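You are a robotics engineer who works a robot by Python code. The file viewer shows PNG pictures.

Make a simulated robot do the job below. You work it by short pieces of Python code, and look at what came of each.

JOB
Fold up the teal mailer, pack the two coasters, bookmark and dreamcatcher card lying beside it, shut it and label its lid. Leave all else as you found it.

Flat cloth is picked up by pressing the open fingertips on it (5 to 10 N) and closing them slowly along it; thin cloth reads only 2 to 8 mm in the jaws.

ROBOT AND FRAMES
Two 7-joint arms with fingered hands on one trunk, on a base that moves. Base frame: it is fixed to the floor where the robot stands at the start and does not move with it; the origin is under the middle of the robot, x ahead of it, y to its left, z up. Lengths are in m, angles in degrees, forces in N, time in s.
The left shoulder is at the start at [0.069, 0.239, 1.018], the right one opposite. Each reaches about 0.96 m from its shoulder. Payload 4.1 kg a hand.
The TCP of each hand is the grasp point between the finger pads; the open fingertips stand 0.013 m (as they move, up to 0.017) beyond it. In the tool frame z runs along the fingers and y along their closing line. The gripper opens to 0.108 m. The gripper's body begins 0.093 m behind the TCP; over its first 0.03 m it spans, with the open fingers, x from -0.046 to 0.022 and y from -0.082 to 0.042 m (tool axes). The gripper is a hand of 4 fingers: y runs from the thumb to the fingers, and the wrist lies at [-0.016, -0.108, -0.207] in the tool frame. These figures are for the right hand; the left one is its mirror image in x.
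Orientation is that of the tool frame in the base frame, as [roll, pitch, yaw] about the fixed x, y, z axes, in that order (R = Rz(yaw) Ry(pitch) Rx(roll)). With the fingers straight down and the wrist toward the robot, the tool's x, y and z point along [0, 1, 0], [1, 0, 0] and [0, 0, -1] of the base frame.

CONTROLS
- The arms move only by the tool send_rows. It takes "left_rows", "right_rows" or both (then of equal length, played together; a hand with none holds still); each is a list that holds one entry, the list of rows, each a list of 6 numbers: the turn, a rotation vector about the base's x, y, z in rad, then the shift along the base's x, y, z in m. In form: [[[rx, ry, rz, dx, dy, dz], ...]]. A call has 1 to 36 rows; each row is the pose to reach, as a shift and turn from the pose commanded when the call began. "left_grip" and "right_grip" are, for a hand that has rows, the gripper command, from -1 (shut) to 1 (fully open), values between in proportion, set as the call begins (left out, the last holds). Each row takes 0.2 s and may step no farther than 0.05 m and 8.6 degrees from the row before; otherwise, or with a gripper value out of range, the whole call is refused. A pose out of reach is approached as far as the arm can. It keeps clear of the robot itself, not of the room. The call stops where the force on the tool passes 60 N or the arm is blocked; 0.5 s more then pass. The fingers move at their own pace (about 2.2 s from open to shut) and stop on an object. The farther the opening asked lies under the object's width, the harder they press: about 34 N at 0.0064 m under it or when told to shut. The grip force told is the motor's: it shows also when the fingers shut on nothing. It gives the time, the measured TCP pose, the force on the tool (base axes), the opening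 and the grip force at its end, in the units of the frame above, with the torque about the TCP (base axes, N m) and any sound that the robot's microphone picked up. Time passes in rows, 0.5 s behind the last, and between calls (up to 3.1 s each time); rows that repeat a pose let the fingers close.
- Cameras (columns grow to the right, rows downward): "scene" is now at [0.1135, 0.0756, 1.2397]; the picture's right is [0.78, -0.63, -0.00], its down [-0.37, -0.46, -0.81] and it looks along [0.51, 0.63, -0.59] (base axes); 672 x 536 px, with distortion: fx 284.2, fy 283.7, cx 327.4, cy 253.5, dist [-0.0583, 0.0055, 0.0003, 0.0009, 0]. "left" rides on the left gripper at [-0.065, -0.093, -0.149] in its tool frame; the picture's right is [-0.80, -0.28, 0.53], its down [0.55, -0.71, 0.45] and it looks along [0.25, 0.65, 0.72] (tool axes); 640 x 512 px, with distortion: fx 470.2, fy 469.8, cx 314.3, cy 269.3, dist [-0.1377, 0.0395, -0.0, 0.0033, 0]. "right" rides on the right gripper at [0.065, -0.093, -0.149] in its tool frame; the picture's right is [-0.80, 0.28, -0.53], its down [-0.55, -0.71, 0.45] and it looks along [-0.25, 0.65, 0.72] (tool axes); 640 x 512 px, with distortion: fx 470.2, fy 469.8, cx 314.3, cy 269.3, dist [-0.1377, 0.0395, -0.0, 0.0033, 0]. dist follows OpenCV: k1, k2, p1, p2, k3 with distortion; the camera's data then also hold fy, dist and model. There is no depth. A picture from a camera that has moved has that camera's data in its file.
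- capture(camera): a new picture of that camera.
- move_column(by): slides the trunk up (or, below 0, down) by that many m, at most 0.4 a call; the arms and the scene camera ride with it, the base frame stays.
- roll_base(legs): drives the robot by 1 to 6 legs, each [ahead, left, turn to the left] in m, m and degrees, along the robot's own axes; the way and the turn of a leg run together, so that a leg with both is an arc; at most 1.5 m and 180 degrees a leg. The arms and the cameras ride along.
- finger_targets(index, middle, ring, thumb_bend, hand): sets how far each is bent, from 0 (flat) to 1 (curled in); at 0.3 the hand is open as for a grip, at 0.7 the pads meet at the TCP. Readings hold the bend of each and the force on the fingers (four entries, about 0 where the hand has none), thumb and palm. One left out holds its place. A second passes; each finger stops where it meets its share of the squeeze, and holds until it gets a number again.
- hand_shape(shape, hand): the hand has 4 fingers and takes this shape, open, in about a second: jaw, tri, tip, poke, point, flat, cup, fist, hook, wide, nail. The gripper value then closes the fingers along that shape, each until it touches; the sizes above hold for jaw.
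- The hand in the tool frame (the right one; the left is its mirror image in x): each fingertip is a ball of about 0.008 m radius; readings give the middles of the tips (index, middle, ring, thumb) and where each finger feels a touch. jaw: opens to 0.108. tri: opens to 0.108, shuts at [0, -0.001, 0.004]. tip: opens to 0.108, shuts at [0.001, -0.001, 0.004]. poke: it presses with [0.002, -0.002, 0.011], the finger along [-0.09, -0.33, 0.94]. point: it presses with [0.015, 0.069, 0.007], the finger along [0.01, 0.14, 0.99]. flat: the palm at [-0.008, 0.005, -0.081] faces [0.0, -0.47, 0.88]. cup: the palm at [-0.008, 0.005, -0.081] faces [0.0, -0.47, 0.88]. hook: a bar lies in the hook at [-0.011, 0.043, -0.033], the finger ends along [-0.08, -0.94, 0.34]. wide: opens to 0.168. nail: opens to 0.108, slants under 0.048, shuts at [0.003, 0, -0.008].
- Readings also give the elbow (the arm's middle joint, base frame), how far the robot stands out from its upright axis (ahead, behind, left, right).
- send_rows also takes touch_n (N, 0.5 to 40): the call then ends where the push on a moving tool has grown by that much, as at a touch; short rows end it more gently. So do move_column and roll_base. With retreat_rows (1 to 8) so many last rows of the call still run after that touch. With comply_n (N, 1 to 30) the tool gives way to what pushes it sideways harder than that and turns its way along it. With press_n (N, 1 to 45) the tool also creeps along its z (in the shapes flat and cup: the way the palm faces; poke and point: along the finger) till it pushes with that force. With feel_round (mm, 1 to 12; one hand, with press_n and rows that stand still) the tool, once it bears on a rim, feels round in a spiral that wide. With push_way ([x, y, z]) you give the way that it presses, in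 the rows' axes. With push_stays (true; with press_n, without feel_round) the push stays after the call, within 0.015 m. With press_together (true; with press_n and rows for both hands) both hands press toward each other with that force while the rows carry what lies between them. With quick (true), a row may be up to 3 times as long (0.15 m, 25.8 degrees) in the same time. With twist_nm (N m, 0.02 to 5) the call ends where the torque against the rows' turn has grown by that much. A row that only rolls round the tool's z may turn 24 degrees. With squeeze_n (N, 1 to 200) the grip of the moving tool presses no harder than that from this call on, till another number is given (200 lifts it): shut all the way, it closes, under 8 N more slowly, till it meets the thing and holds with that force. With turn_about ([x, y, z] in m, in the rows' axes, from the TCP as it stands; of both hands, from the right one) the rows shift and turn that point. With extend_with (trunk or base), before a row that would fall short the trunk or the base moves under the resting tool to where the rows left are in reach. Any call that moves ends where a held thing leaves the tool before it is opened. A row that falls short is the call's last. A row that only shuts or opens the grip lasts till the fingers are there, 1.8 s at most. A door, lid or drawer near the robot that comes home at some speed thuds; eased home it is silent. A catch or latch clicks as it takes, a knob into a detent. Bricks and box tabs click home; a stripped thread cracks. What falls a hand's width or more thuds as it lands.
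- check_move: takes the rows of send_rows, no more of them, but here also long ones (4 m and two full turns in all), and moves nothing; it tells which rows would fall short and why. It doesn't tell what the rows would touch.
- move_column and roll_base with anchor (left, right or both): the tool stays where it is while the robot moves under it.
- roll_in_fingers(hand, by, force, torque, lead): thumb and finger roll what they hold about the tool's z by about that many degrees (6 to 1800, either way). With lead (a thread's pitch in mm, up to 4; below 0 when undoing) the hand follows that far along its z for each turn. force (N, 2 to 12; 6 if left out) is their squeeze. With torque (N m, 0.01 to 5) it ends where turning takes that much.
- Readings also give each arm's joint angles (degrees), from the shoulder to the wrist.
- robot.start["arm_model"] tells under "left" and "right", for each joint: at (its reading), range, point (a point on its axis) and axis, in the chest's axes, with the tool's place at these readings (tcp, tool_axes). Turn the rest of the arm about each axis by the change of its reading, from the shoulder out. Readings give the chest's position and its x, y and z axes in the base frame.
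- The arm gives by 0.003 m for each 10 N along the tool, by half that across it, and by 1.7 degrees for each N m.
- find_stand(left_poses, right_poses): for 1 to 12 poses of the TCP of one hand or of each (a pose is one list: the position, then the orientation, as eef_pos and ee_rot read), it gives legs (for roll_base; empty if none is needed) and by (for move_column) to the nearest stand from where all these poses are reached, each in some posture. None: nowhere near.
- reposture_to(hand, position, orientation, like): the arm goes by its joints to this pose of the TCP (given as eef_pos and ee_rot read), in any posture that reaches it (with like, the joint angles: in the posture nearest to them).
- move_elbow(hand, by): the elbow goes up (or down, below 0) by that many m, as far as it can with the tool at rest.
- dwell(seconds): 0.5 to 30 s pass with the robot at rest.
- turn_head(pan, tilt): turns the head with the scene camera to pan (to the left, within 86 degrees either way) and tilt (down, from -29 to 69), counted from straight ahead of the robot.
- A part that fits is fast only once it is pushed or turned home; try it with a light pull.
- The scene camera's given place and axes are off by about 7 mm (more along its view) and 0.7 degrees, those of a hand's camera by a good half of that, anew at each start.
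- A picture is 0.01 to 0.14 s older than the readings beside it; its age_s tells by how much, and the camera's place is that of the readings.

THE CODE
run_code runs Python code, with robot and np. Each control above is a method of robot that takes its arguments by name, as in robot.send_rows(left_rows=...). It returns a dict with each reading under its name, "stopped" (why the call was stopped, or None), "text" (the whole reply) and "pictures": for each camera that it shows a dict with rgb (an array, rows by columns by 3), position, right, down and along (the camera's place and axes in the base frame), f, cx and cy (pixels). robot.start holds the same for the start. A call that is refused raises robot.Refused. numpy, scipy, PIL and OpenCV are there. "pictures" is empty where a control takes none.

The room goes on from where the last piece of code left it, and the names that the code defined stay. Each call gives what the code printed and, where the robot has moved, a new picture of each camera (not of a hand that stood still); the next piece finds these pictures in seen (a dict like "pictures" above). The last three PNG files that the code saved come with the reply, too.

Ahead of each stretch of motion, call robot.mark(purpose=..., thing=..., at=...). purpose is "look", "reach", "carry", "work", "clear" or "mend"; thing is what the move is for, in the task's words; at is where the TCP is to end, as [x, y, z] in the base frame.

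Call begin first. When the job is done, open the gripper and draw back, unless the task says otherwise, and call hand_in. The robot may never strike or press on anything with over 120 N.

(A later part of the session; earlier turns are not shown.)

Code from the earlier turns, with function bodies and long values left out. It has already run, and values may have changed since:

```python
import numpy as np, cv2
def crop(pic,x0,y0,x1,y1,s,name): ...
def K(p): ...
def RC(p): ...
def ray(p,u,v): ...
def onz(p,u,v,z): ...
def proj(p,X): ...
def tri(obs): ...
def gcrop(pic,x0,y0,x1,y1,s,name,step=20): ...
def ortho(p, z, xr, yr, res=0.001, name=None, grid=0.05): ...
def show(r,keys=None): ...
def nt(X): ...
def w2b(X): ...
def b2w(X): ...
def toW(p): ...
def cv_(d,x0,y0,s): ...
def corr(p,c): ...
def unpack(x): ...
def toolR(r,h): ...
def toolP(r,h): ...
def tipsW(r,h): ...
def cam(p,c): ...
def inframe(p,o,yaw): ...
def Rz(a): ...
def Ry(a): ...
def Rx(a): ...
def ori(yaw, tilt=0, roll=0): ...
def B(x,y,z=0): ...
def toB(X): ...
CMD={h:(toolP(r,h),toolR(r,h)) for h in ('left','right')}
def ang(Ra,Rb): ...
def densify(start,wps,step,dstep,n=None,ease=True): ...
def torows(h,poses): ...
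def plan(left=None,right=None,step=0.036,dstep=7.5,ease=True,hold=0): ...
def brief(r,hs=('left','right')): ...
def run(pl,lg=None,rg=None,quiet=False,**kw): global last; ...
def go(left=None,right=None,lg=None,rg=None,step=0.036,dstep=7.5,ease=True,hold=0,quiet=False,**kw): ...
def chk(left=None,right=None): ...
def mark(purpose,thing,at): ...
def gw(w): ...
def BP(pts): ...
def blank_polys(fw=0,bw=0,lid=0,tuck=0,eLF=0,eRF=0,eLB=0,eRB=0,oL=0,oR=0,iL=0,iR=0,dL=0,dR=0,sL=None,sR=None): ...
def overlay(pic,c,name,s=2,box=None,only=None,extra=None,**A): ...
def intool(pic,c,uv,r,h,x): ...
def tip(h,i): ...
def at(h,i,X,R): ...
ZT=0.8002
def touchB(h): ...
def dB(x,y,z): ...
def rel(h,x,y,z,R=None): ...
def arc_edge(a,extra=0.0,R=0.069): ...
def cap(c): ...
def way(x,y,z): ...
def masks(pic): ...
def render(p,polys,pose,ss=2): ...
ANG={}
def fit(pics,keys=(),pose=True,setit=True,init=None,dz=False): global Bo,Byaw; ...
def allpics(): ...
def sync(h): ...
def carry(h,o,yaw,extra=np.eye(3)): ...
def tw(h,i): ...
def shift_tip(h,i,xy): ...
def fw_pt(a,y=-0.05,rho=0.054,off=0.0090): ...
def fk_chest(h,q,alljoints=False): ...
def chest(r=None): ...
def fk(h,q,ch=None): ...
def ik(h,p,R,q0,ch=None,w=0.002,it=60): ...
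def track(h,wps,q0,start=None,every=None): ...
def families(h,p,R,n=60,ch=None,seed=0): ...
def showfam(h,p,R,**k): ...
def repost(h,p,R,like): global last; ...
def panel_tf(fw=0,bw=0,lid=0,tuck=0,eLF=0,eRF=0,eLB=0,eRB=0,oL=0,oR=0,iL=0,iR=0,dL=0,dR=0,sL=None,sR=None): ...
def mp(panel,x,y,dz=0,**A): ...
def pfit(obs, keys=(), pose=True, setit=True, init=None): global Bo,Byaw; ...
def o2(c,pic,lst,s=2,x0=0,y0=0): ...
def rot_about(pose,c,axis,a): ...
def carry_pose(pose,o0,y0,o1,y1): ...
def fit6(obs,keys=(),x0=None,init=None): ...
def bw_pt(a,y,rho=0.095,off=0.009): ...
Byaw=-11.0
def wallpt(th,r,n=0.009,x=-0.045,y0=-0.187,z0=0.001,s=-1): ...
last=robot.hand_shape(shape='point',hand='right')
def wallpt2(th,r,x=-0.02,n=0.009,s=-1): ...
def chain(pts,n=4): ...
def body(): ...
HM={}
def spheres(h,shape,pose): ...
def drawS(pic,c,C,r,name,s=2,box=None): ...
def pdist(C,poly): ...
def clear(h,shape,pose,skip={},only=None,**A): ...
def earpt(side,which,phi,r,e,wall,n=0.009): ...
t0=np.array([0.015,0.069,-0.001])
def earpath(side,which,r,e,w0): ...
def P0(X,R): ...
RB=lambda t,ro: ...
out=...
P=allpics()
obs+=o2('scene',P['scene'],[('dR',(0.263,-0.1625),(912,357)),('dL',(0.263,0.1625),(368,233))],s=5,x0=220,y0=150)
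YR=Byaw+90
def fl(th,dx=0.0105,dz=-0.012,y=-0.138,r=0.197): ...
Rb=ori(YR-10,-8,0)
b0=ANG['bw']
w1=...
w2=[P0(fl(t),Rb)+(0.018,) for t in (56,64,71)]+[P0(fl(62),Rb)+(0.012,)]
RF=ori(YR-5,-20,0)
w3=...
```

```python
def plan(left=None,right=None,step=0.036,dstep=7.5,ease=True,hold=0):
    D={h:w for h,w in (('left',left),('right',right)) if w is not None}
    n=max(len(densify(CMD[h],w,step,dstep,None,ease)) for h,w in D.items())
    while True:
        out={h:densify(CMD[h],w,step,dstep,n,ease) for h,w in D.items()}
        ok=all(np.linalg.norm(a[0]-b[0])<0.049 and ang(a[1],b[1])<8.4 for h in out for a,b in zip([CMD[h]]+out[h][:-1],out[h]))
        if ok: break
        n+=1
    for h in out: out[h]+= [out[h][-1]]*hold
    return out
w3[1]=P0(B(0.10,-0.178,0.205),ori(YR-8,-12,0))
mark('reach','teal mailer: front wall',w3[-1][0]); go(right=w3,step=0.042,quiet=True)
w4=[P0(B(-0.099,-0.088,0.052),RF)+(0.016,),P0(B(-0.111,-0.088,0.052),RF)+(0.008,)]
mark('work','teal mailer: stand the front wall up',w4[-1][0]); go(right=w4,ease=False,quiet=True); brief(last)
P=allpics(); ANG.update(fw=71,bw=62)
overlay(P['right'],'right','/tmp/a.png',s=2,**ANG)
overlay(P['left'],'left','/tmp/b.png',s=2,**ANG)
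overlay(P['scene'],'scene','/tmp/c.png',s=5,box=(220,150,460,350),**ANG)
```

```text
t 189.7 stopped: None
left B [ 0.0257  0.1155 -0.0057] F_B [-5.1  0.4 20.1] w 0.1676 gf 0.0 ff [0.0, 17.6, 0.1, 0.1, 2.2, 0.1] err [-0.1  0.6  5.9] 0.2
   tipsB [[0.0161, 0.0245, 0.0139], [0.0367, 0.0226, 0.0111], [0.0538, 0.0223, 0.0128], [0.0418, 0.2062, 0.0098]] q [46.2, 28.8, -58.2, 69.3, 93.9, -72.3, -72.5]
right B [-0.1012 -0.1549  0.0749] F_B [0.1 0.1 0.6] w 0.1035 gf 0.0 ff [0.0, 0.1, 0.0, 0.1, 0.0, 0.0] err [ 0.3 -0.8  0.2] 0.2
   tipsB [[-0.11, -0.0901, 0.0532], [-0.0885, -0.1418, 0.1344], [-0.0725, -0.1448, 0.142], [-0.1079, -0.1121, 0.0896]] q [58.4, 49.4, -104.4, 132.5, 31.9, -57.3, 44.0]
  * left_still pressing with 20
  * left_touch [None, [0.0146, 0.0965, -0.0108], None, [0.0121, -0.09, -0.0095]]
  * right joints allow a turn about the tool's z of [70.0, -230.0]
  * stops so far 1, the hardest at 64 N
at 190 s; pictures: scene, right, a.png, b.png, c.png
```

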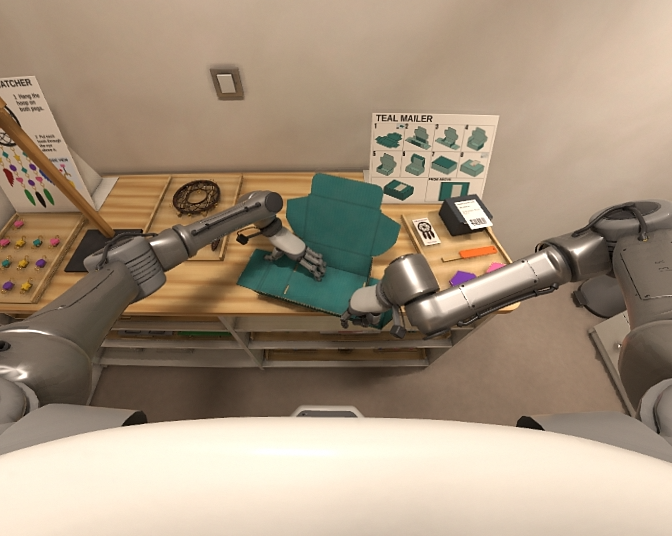

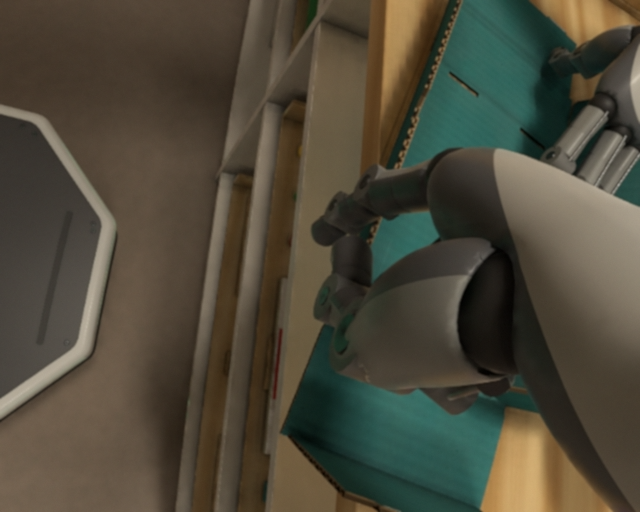

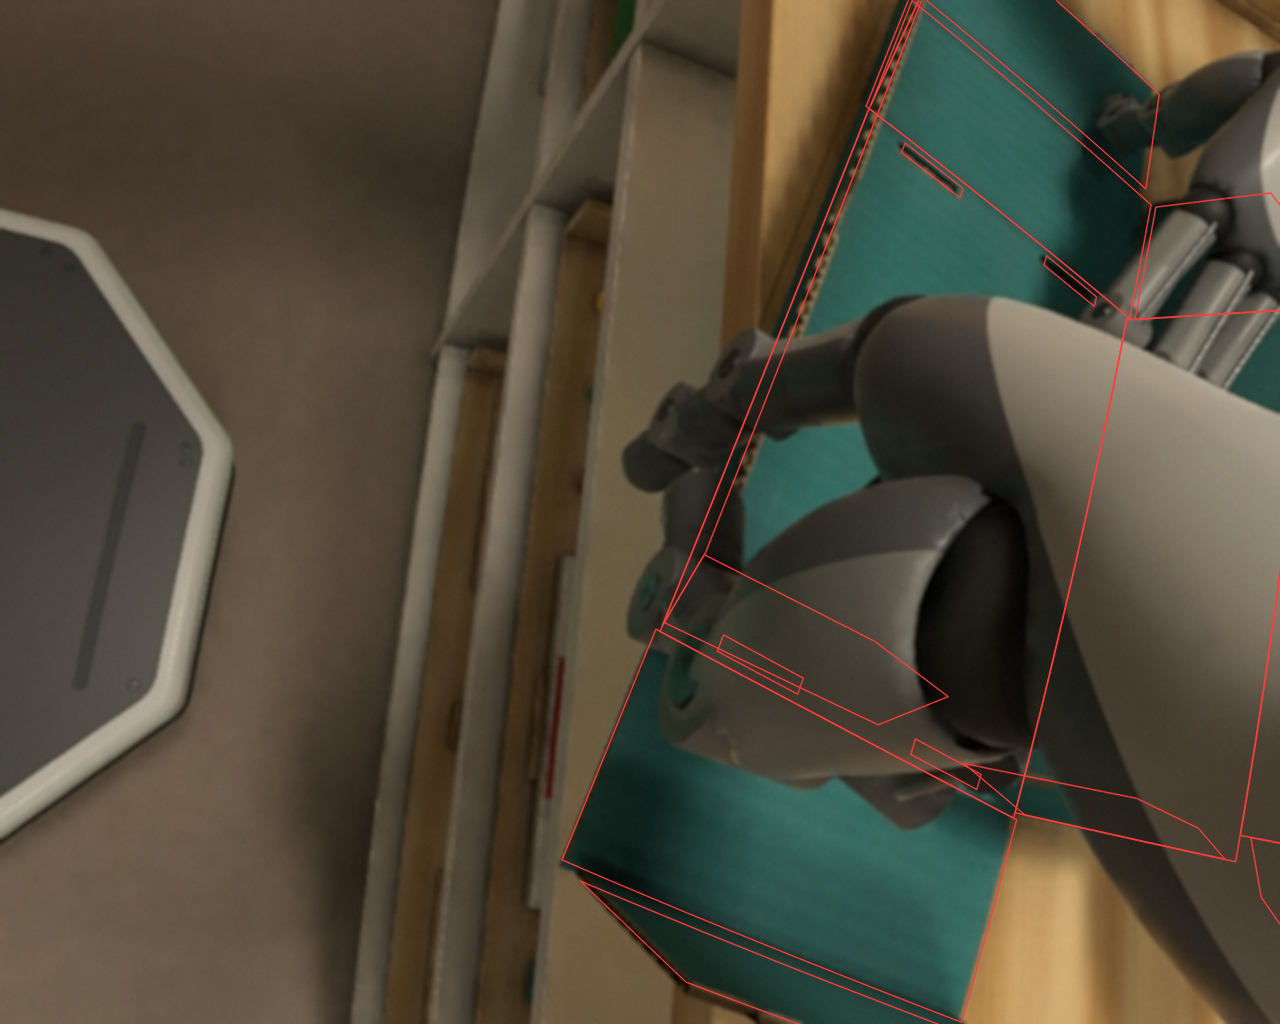

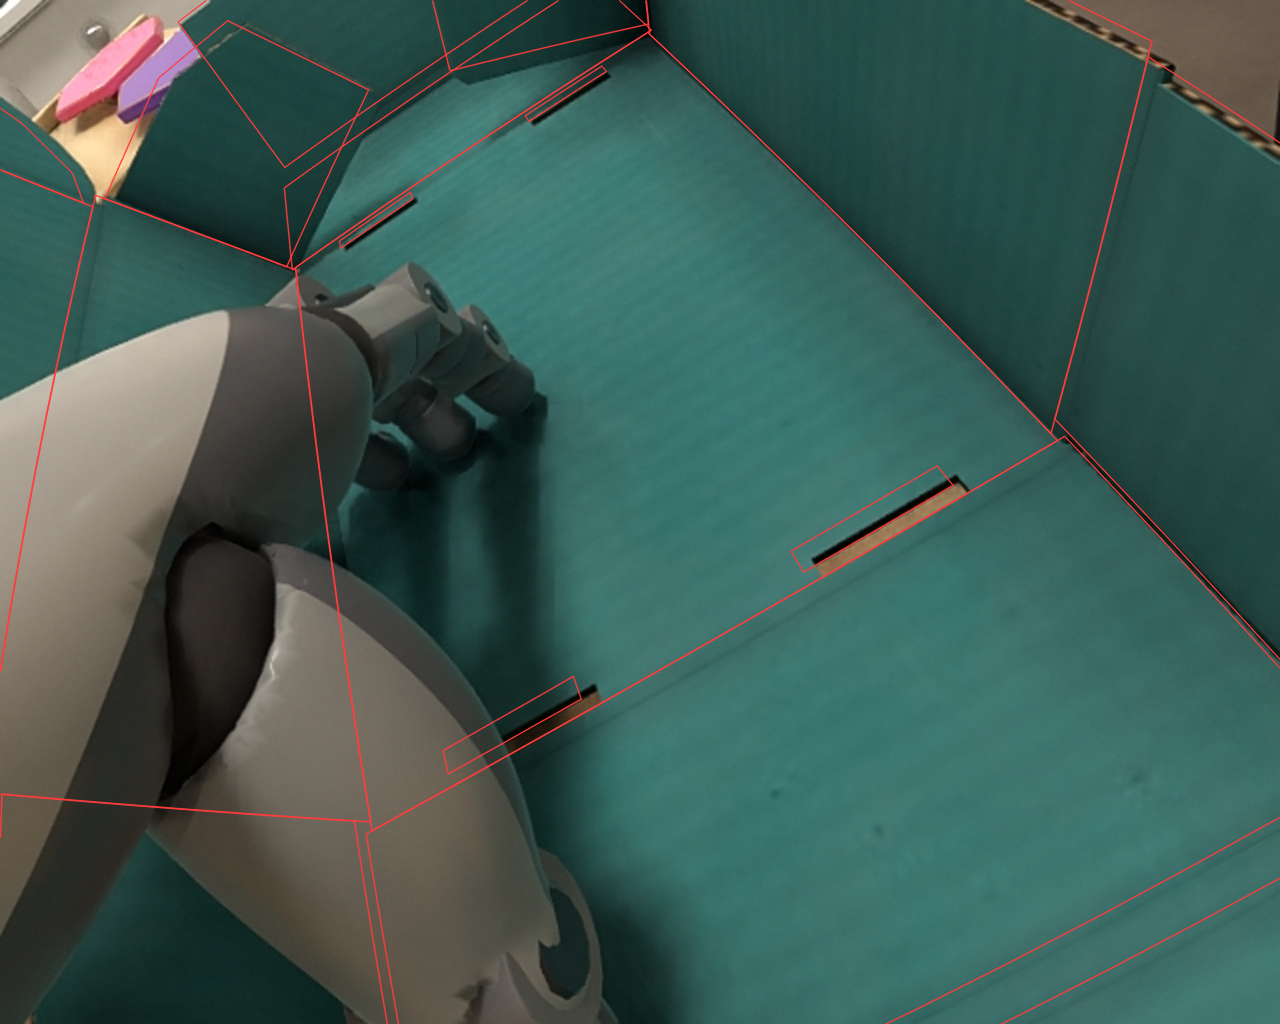

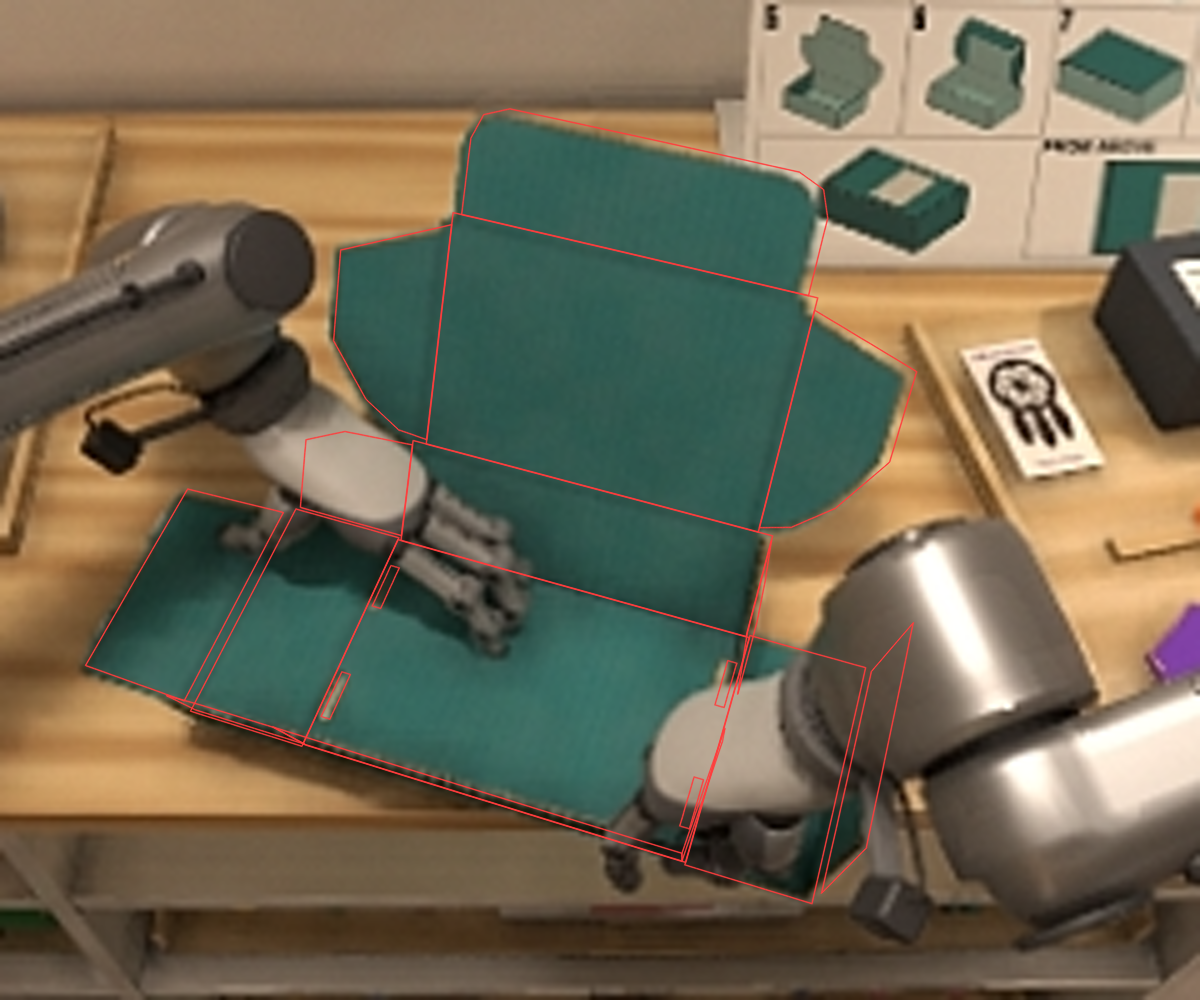

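```python
ANG.update(fw=72,bw=65); Bo=np.array([0.5224,0.4585]); Byaw=-17.3; YL=Byaw-90;YR=Byaw+90
def jawtips(w):
    u=w/0.108; yf=0.008+w/2; zz=0.004+0.004*np.sin(np.pi*u)
    return np.array([[0.009,yf,zz],[-0.01,yf,zz],[-0.028,yf,zz-0.004],[0.001-0.008*u,-0.009-0.052*u,zz-0.0015]])
def jawS(w):
    T=jawtips(w); u=w/0.108; S=[]
    for t,mz in zip(T[:3],(-0.0895,-0.092,-0.096)):
        S+=chain([(*t,0.008),(t[0],t[1]+0.002+0.014*(1-u),t[2]-0.022+0.005*(1-u),0.0095),(t[0],0.038+0.021*u,mz+0.045-0.005*u,0.0105),(t[0],0.033,mz,0.011)])
    t=T[3]; S+=chain([(*t,0.008),(t[0],-0.022-0.036*u,-0.022,0.011),(-0.002,-0.03-0.018*u,-0.05,0.015),(0,-0.032,-0.09,0.023)])
    return np.array(S+body())
def thumbpt(al,r,x,s=-1,n=0.009): a=np.radians(al); return B(x,s*(0.113+r*np.cos(a)+n*np.sin(a)),0.001+r*np.sin(a)-n*np.cos(a))
def PT(X,R,w,h='right'):
    t=jawtips(w)[3]*([-1,1,1] if h=='left' else 1); return (np.asarray(X)-R@t,R)
st=[(B(-0.075,-0.25,0.0),60,0.108,0),(B(-0.057,-0.210,-0.021),68,0.108,0),(B(-0.056,-0.170,-0.020),68,0.108,0)]+[(thumbpt(a,r,x),t,w,a) for a,r,x,t,w in [(12,0.055,-0.056,67,0.108),(30,0.052,-0.05,65,0.108),(50,0.05,-0.035,61,0.108),(62,0.048,-0.025,60,0.09),(74,0.046,-0.015,59,0.07),(85,0.045,-0.007,58,0.055),(90,0.044,-0.005,58,0.046)]]
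ws=[]
for X,t,w,a in st:
    HM['j']=jawS(w); p=PT(X,ori(YR,t,0),w); ws.append(p)
    c=clear('right','j',p,skip={'oR':list(range(36,41))},oR=a,iR=81); C,r=spheres('right','j',p)
    tb=np.maximum(0.4465-C[:,0],C[:,2]-ZT)-r
    print(a,toB(C[12]).round(3),sorted(c.items(),key=lambda x:x[1][0])[:3],'table',tb.min().round(3),tb.argmin())
mid=P0(B(-0.135,-0.16,0.06),ori(YR-3,5,0)); mid2=(B(-0.115,-0.25,0.075),ori(YR,35,0))
q=track('right',[mid,mid2]+ws,last['right_joint angles'],start=CMD['right'])
```

```text
0 [-0.072 -0.187  0.106] [('iR', (0.0256, 12)), ('eFR', (0.0726, 12)), ('fw', (0.0766, 0))] table 0.062 36
0 [-0.054 -0.163  0.092] [('iR', (0.0219, 17)), ('oR', (0.0423, 41)), ('eFR', (0.0429, 12))] table 0.033 36
0 [-0.053 -0.123  0.093] [('iR', (0.0016, 41)), ('oR', (0.0024, 41)), ('eFR', (0.0108, 12))] table 0.02 36
12 [-0.053 -0.119  0.116] [('iR', (-0.0032, 39)), ('oR', (0.0034, 41)), ('eFR', (0.0318, 12))] table 0.02 36
30 [-0.047 -0.109  0.13 ] [('iR', (0.0025, 39)), ('oR', (0.0033, 41)), ('eFR', (0.0409, 36))] table 0.012 36
50 [-0.032 -0.091  0.14 ] [('oR', (0.0069, 41)), ('iR', (0.0089, 39)), ('eFR', (0.0294, 36))] table 0.026 36
62 [-0.021 -0.09   0.13 ] [('iR', (0.0113, 0)), ('oR', (0.0141, 41)), ('eFR', (0.0203, 36))] table 0.031 36
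74 [-0.009 -0.089  0.115] [('eFR', (0.0106, 36)), ('iR', (0.0121, 0)), ('oR', (0.0224, 41))] table 0.035 36
85 [-0.    -0.087  0.104] [('eFR', (0.0052, 36)), ('iR', (0.0126, 12)), ('eBR', (0.0165, 36))] table 0.037 36
90 [ 0.003 -0.088  0.097] [('eFR', (0.0039, 36)), ('iR', (0.0093, 0)), ('eBR', (0.0135, 36))] table 0.037 36
[-0.124 -0.229  0.053] [ 31.  69. -95. 129.  -2. -22.  41.] err 0.0000 elbow [ 0.22 -0.13  1.21] wrist [0.31 0.15 1.05]
[-0.115 -0.25   0.075] [ -1.  68. -62. 113.  -7.  24.  32.] err 0.0000 elbow [ 0.09 -0.14  1.17] wrist [0.29 0.05 0.98]
[-0.082 -0.222  0.054] [  1.  52. -60.  88.   1.  57.  24.] err 0.0000 elbow [ 0.1  -0.08  1.08] wrist [0.32 0.04 0.86]
[-0.064 -0.189  0.036] [  5.  43. -62.  75.   3.  67.  22.] err 0.0000 elbow [ 0.13 -0.03  1.05] wrist [0.35 0.07 0.81]
[-0.063 -0.149  0.037] [  7.  40. -62.  76.   3.  63.  22.] err 0.0000 elbow [ 0.14 -0.02  1.03] wrist [0.36 0.11 0.81]
[-0.063 -0.147  0.061] [  6.  43. -61.  83.   2.  58.  24.] err 0.0000 elbow [ 0.13 -0.03  1.04] wrist [0.36 0.11 0.84]
[-0.057 -0.139  0.076] [  7.  44. -60.  87.   2.  53.  25.] err 0.0000 elbow [ 0.14 -0.04  1.05] wrist [0.37 0.12 0.87]
[-0.042 -0.125  0.088] [  9.  46. -60.  91.   1.  46.  28.] err 0.0000 elbow [ 0.15 -0.04  1.06] wrist [0.39 0.12 0.89]
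[-0.031 -0.121  0.087] [ 11.  45. -61.  90.   1.  45.  29.] err 0.0000 elbow [ 0.16 -0.04  1.06] wrist [0.4  0.12 0.9 ]
[-0.019 -0.118  0.082] [ 12.  45. -61.  88.   1.  45.  30.] err 0.0000 elbow [ 0.17 -0.04  1.06] wrist [0.42 0.12 0.9 ]
[-0.01  -0.113  0.079] [ 14.  44. -62.  87.   1.  44.  31.] err 0.0002 elbow [ 0.18 -0.04  1.06] wrist [0.43 0.13 0.9 ]
[-0.007 -0.111  0.075] [ 14.  44. -62.  85.   1.  45.  31.] err 0.0001 elbow [ 0.18 -0.03  1.06] wrist [0.43 0.13 0.89]
at 190 s; pictures: none, as the robot has not moved
```

```python
mid=P0(B(-0.138,-0.15,0.062),ori(YR-3,0,0)); mid2=(B(-0.125,-0.25,0.07),ori(YR,35,0))
mark('reach','teal mailer: right side wall',ws[2][0])
go(right=[P0(B(-0.125,-0.105,0.058),ori(YR-5,-16,0)),mid,mid2],step=0.04,quiet=True)
last=robot.hand_shape(shape='jaw',hand='right')
go(right=[ws[0],ws[1],ws[2]+(0.02,)],rg=1,quiet=True); brief(last); print(last['right_fingertips'])
P=allpics()
overlay(P['right'],'right','/tmp/a.png',s=2,**ANG)
overlay(P['scene'],'scene','/tmp/c.png',s=6,box=(300,220,500,370),**ANG)
```

```text
t 195.1 stopped: None
left B [ 0.0266  0.1144 -0.0056] F_B [-4.3  0.9 19.9] w 0.1669 gf 0.1 ff [0.1, 17.3, 0.1, 0.0, 2.4, 0.1] err [-0.   0.5  6. ] 0.2
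   tipsB [[0.0167, 0.0235, 0.014], [0.036, 0.022, 0.0114], [0.0544, 0.0212, 0.0129], [0.0424, 0.2035, 0.0091]] q [46.3, 28.7, -58.1, 69.1, 93.9, -72.3, -72.6]
right B [-0.0629 -0.1499  0.0392] F_B [0.6 0.1 0.7] w 0.1045 gf 0.1 ff [0.0, 0.1, 0.0, 0.0, 0.1, 0.0] err [-0.1 -0.5  1.7] 0.5
   tipsB [[-0.0725, -0.1239, 0.0943], [-0.0537, -0.1219, 0.0951], [-0.0357, -0.1261, 0.097], [-0.0551, -0.1703, -0.0181]] q [7.4, 40.5, -63.0, 76.4, 3.6, 63.4, 22.1]
  * left_still pressing with 20
  * left_touch [None, [0.0136, 0.0954, -0.0113], None, [0.0113, -0.0901, -0.0107]]
  * right joints allow a turn about the tool's z of [190.0, -360.0]
  * stops so far 1, the hardest at 64 N
[[0.0094, 0.0609, 0.0037], [-0.0095, 0.0623, 0.0051], [-0.0274, 0.0624, 0.0003], [-0.0076, -0.0608, 0.0024]]
at 195 s; pictures: scene, right, a.png, c.png
```

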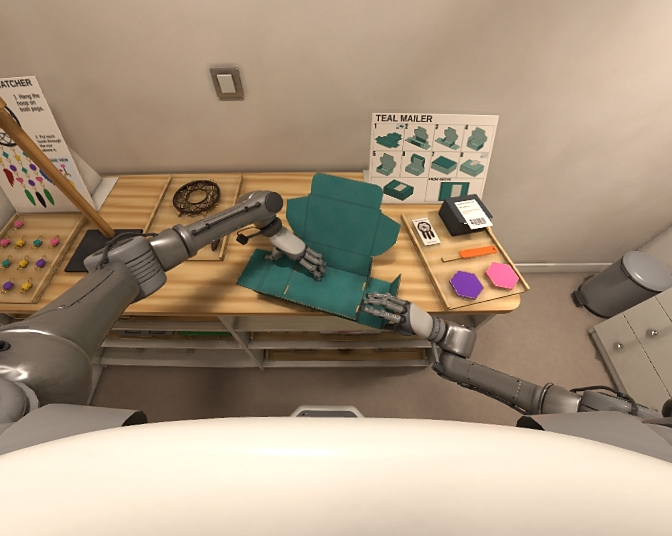

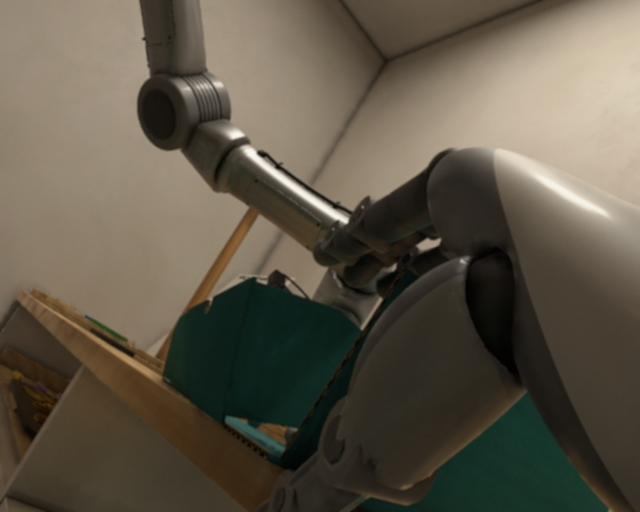

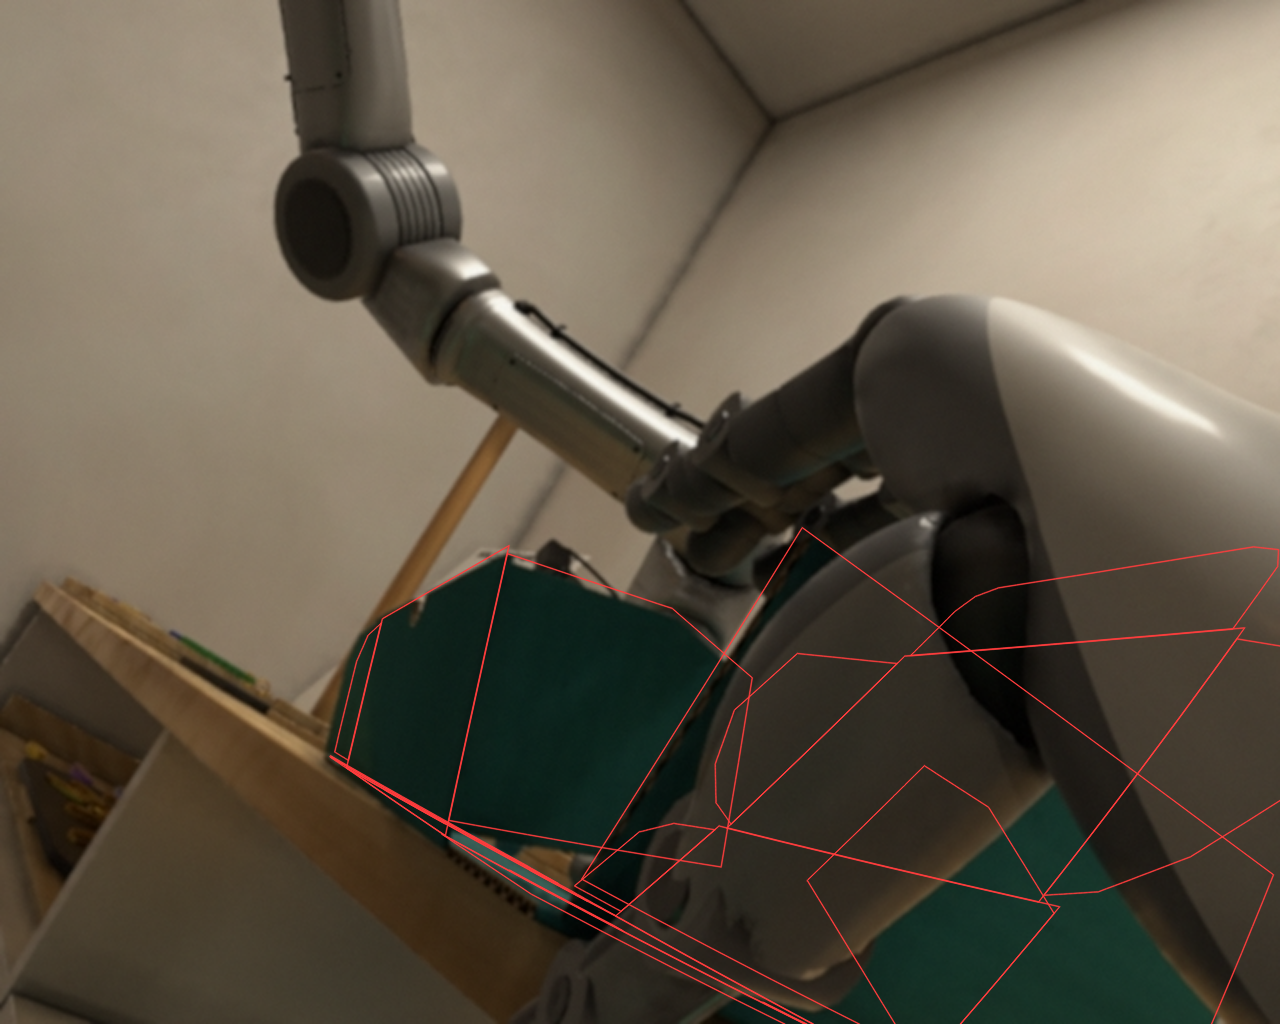

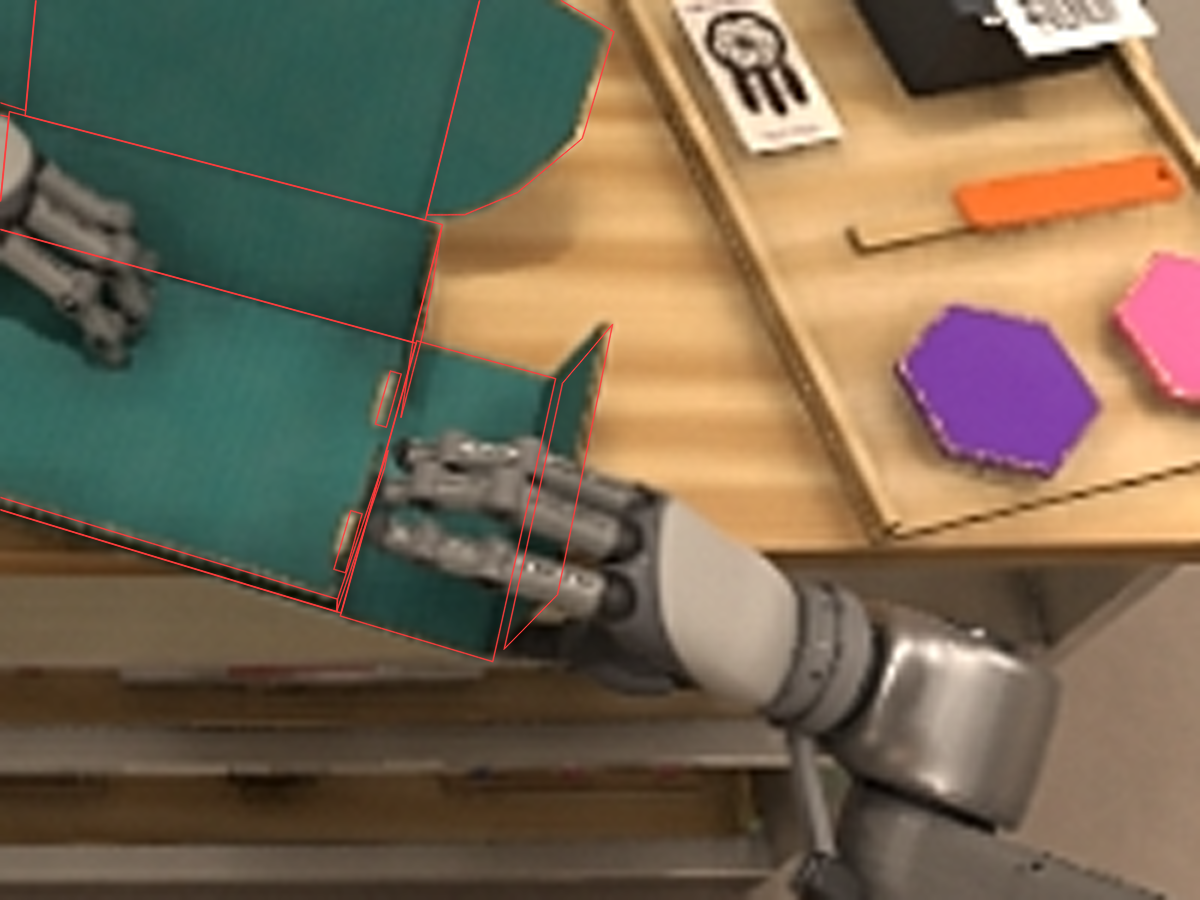

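```python
st2=[(12,0.055,-0.056,67),(30,0.052,-0.05,65),(48,0.05,-0.036,62),(60,0.048,-0.024,60)]
wps=[PT(thumbpt(a,r,x),ori(YR,t,0),0.108) for a,r,x,t in st2]
mark('work','teal mailer: raise the right side wall',wps[-1][0])
go(right=wps,step=0.012,quiet=True); brief(last); print(touchB('right'))
P=allpics(); ANG.update(oR=60)
overlay(P['right'],'right','/tmp/a.png',s=2,**ANG)
overlay(P['left'],'left','/tmp/b.png',s=3,box=(0,0,400,300),**ANG)
overlay(P['scene'],'scene','/tmp/c.png',s=6,box=(300,220,500,370),**ANG)
```

```text
t 197.2 stopped: None
left B [ 0.0272  0.1159 -0.0055] F_B [-3.7  0.7 19.1] w 0.1676 gf 0.1 ff [0.0, 17.5, 0.0, 0.0, 1.8, 0.1] err [1.  1.7 6.1] 0.6
   tipsB [[0.0179, 0.0249, 0.0143], [0.0379, 0.0239, 0.0111], [0.0556, 0.0228, 0.0131], [0.0424, 0.2061, 0.0099]] q [46.2, 28.8, -58.0, 69.3, 93.8, -72.1, -72.3]
right B [-0.0294 -0.1177  0.0922] F_B [-0.1 -1.8 -1.9] w 0.1016 gf 0.1 ff [0.0, 0.1, 0.1, 0.0, 2.5, 0.0] err [ 1.2 -1.7  0.1] 0.4
   tipsB [[-0.0388, -0.0841, 0.1431], [-0.0199, -0.0821, 0.1436], [-0.0019, -0.0861, 0.146], [-0.0224, -0.1469, 0.0392]] q [10.9, 46.0, -60.9, 91.1, 1.7, 44.4, 29.2]
  * left_still pressing with 20
  * left_touch [None, [0.0153, 0.0957, -0.0109], None, [0.0122, -0.0909, -0.0108]]
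  * right_touch [None, None, None, [-0.0064, -0.0538, 0.0053]]
  * right joints allow a turn about the tool's z of [140.0, -220.0]
  * stops so far 1, the hardest at 64 N
[None, None, None, [-0.023, -0.14, 0.0429]]
at 197 s; pictures: scene, right, a.png, b.png, c.png
```

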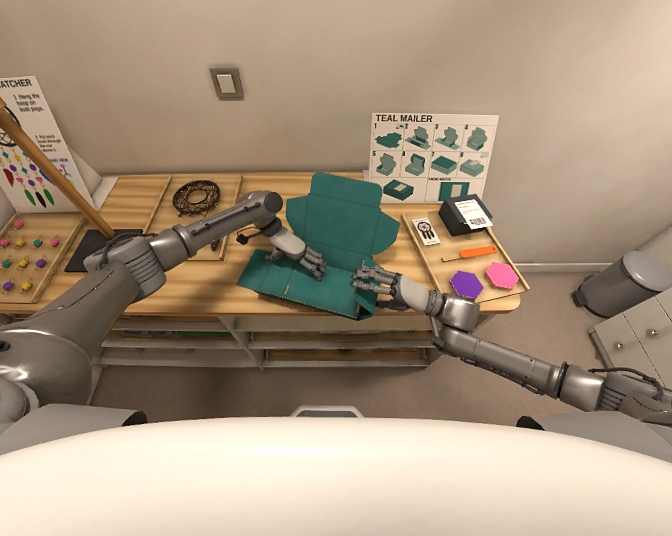

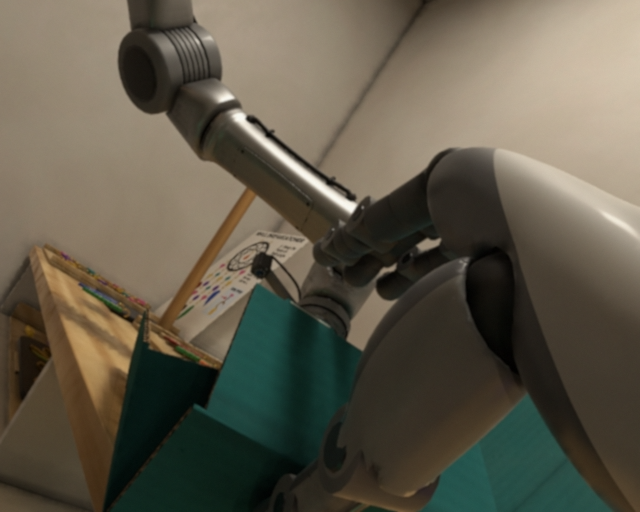

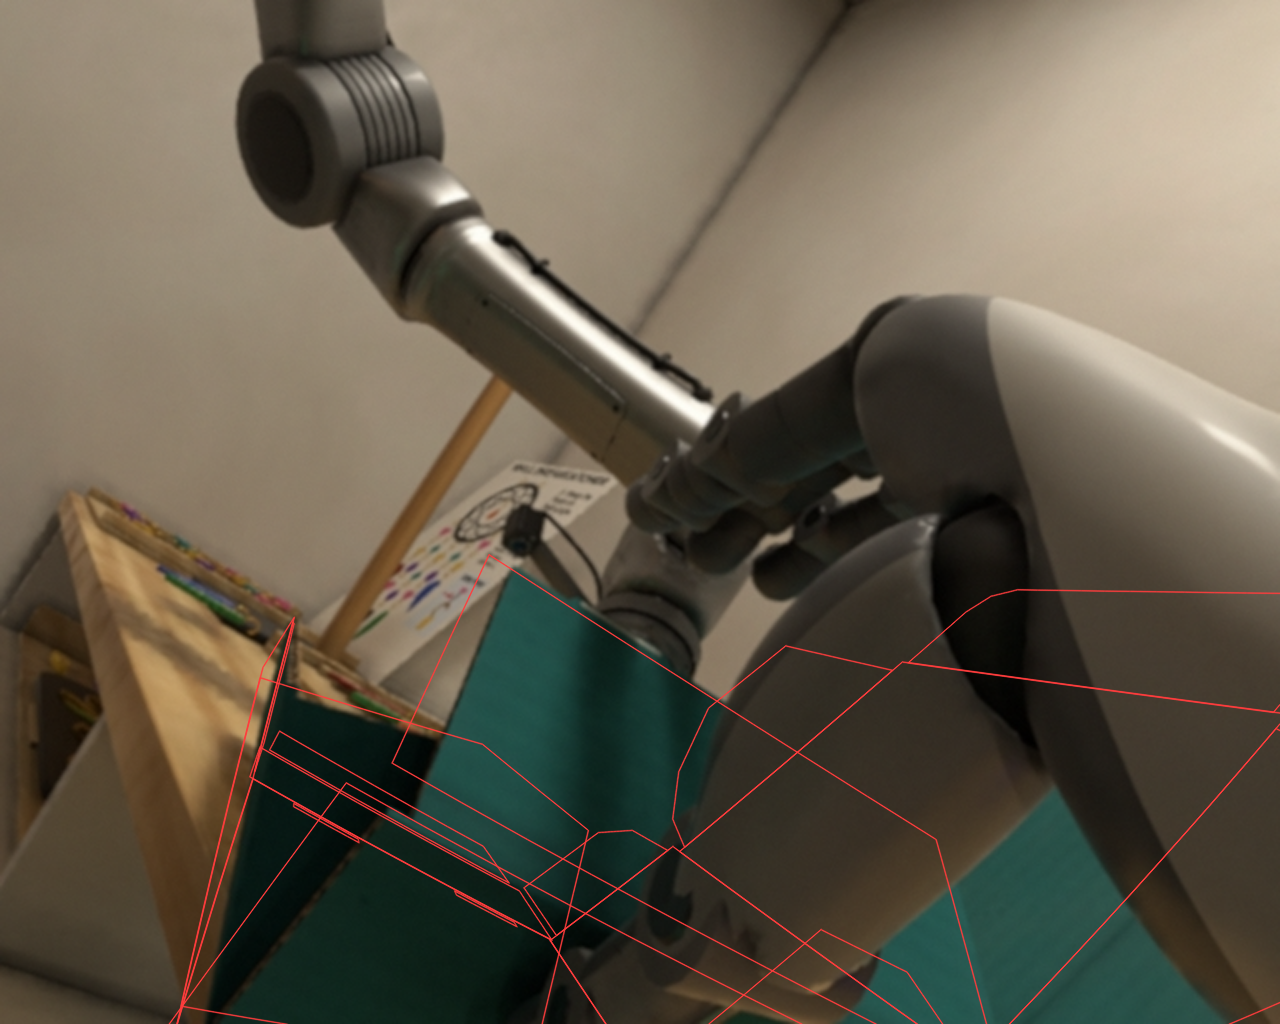

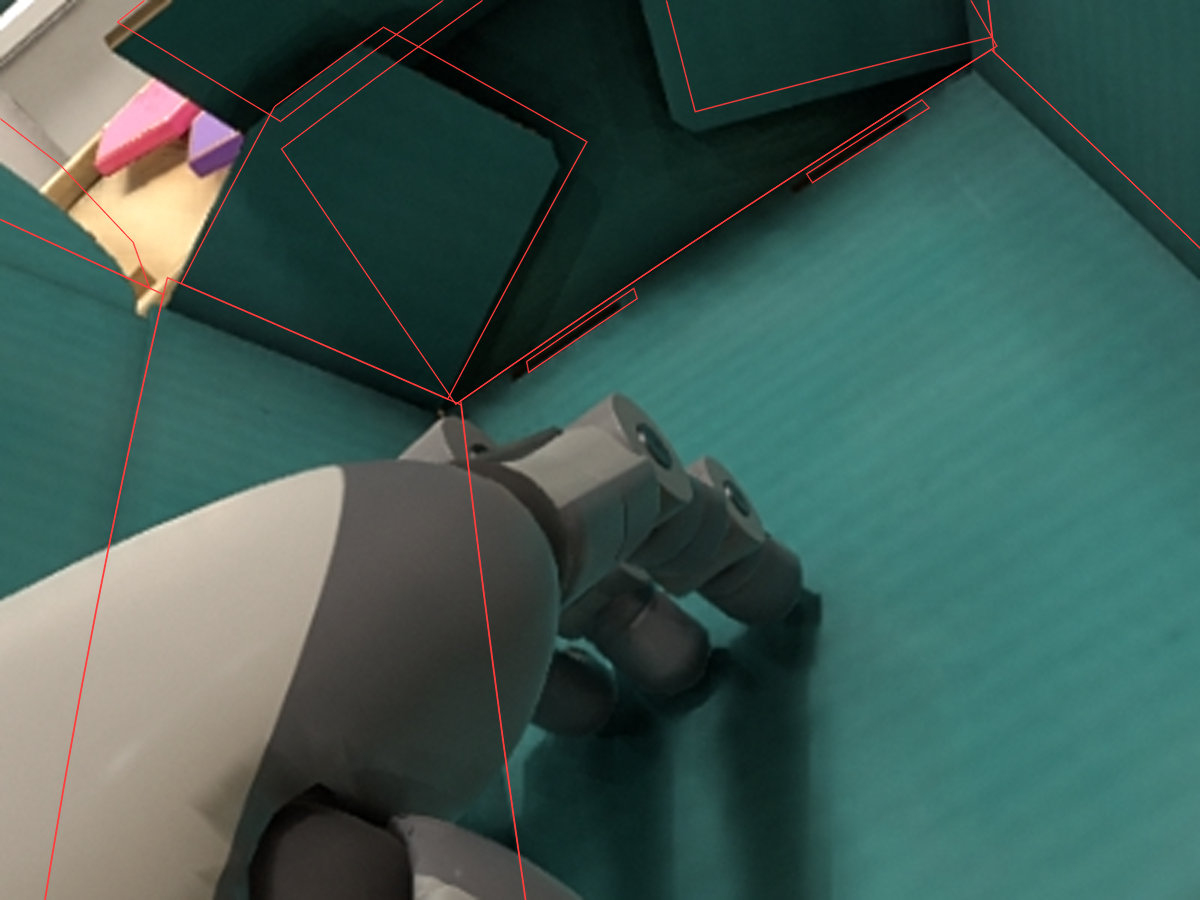

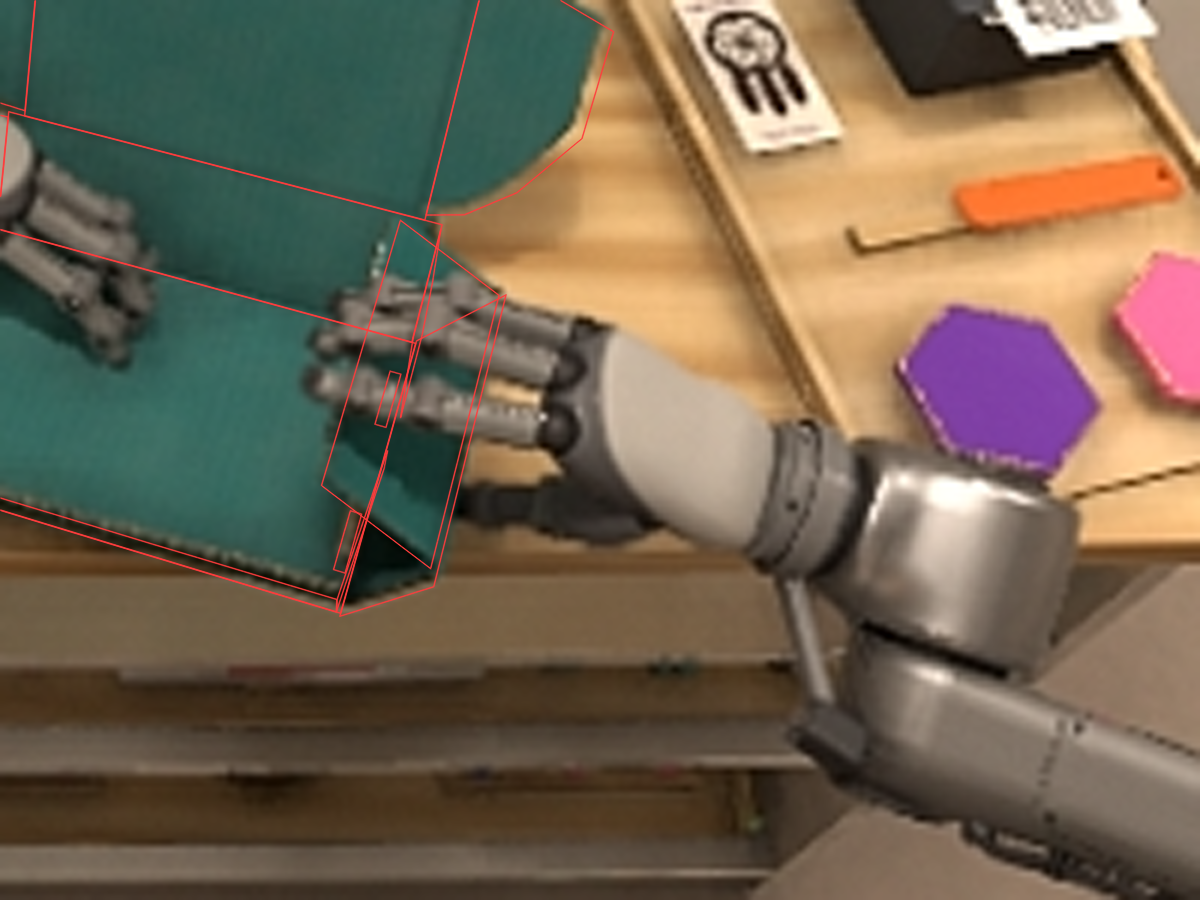

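```python
obs=o2('left',P['left'],[('base',(-0.055,-0.106),(908,120)),('base',(-0.024,-0.106),(795,190)),('base',(0.024,-0.106),(620,305)),('base',(0.055,-0.106),(513,380)),('iR',(0.0685,-0.2565),(106,40)),('eBR',(0.126,-0.18),(368,47)),('bw',(0.1445,-0.111),(160,310))],s=3)
obs+=o2('right',P['right'],[('iR',(-0.0685,-0.2565),(511,570)),('oR',(-0.076,-0.1835),(388,810)),('fw',(-0.1435,-0.111),(283,693)),('fw',(-0.1435,0.111),(294,622))])
pfit(obs,keys=('fw','bw','iR','oR','eRB'),init=dict(sR=55)); YL=Byaw-90;YR=Byaw+90
print(toB(tw('right',3)),touchB('right'))
```

```text
pfit [  0.525    0.4579 -16.0745] {'fw': (72.2, 0.8), 'bw': (64.7, 0.6), 'iR': (82.5, 0.9), 'oR': (58.5, 1.1), 'eRB': (88.9, 3.5)} res [-0.8  0.5 -0.2 -0.3 -0.3  0.7  0.4 -0.3  0.6  0.3 -0.3  0.7 -0.4 -0.1  0.6 -0.7 -0.1  1.  -3.6 -0.2 -0.3 -0.2  0.   0.8 -0.7  0.7  1.4  2.  -0.6  0.5  1.7
 -0.5  0.7]
[-0.0282 -0.1465  0.0392] [None, None, None, [-0.0286, -0.1396, 0.0429]]
at 197 s; pictures: none, as the robot has not moved
```

```python
ps=[]
for i in range(1,10):
    u=i/9; w=max(0.05,0.108-0.05*0.2*i)
    ps.append(PT(thumbpt(60+28*u,0.048-0.003*u,-0.028+0.018*u),ori(YR,60-3*u,0),w))
mark('work','teal mailer: raise the right side wall',ps[-1][0])
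run({'right':ps},rg=gw(0.05),quiet=True); brief(last); print(touchB('right'),last['right_fingertips'])
P=allpics(); ANG.update(oR=88,iR=80,eRB=98,eRF=92)
overlay(P['right'],'right','/tmp/a.png',s=2,**ANG)
overlay(P['left'],'left','/tmp/b.png',s=3,box=(0,0,400,300),**ANG)
overlay(P['scene'],'scene','/tmp/c.png',s=6,box=(280,220,480,370),**ANG)
```

```text
t 199.6 stopped: None
left B [ 0.0295  0.1152 -0.0045] F_B [ 0.1  4.8 21.9] w 0.1675 gf 0.0 ff [0.1, 21.3, 0.0, 0.1, 1.2, 0.0] err [3.3 1.1 7.1] 1.4
   tipsB [[0.0193, 0.0244, 0.0158], [0.0395, 0.026, 0.0121], [0.057, 0.022, 0.0149], [0.0453, 0.2054, 0.0103]] q [46.0, 29.0, -57.6, 69.2, 94.2, -71.8, -72.4]
right B [-0.012  -0.1164  0.0734] F_B [-2.6 -9.4 -3.4] w 0.069 gf 34.3 ff [19.2, 0.7, 0.2, 0.1, 33.4, 0.0] err [-0.8 -5.4 -3.5] 1.4
   tipsB [[-0.0203, -0.0978, 0.096], [-0.0019, -0.1045, 0.0896], [0.0151, -0.1007, 0.0976], [-0.0059, -0.1434, 0.0274]] q [15.1, 45.8, -63.4, 86.9, 1.0, 43.4, 31.9]
  * left_still pressing with 20
  * left_touch [None, [0.0153, 0.0929, -0.0102], None, [0.0117, -0.0901, -0.0089]]
  * right_touch [[0.009, 0.0334, -0.015], [-0.0097, 0.0312, -0.0127], None, [-0.0056, -0.0478, 0.0036]]
  * right joints allow a turn about the tool's z of [150.0, -230.0]
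  * stops so far 1, the hardest at 64 N
[[-0.0208, -0.1099, 0.1095], [-0.0021, -0.1094, 0.1063], None, [-0.0067, -0.1404, 0.0319]] [[0.0085, 0.0291, 0.0026], [-0.0099, 0.0202, 0.0007], [-0.0269, 0.029, -0.0006], [-0.0064, -0.0532, 0.0036]]
at 200 s; pictures: scene, right, a.png, b.png, c.png
```

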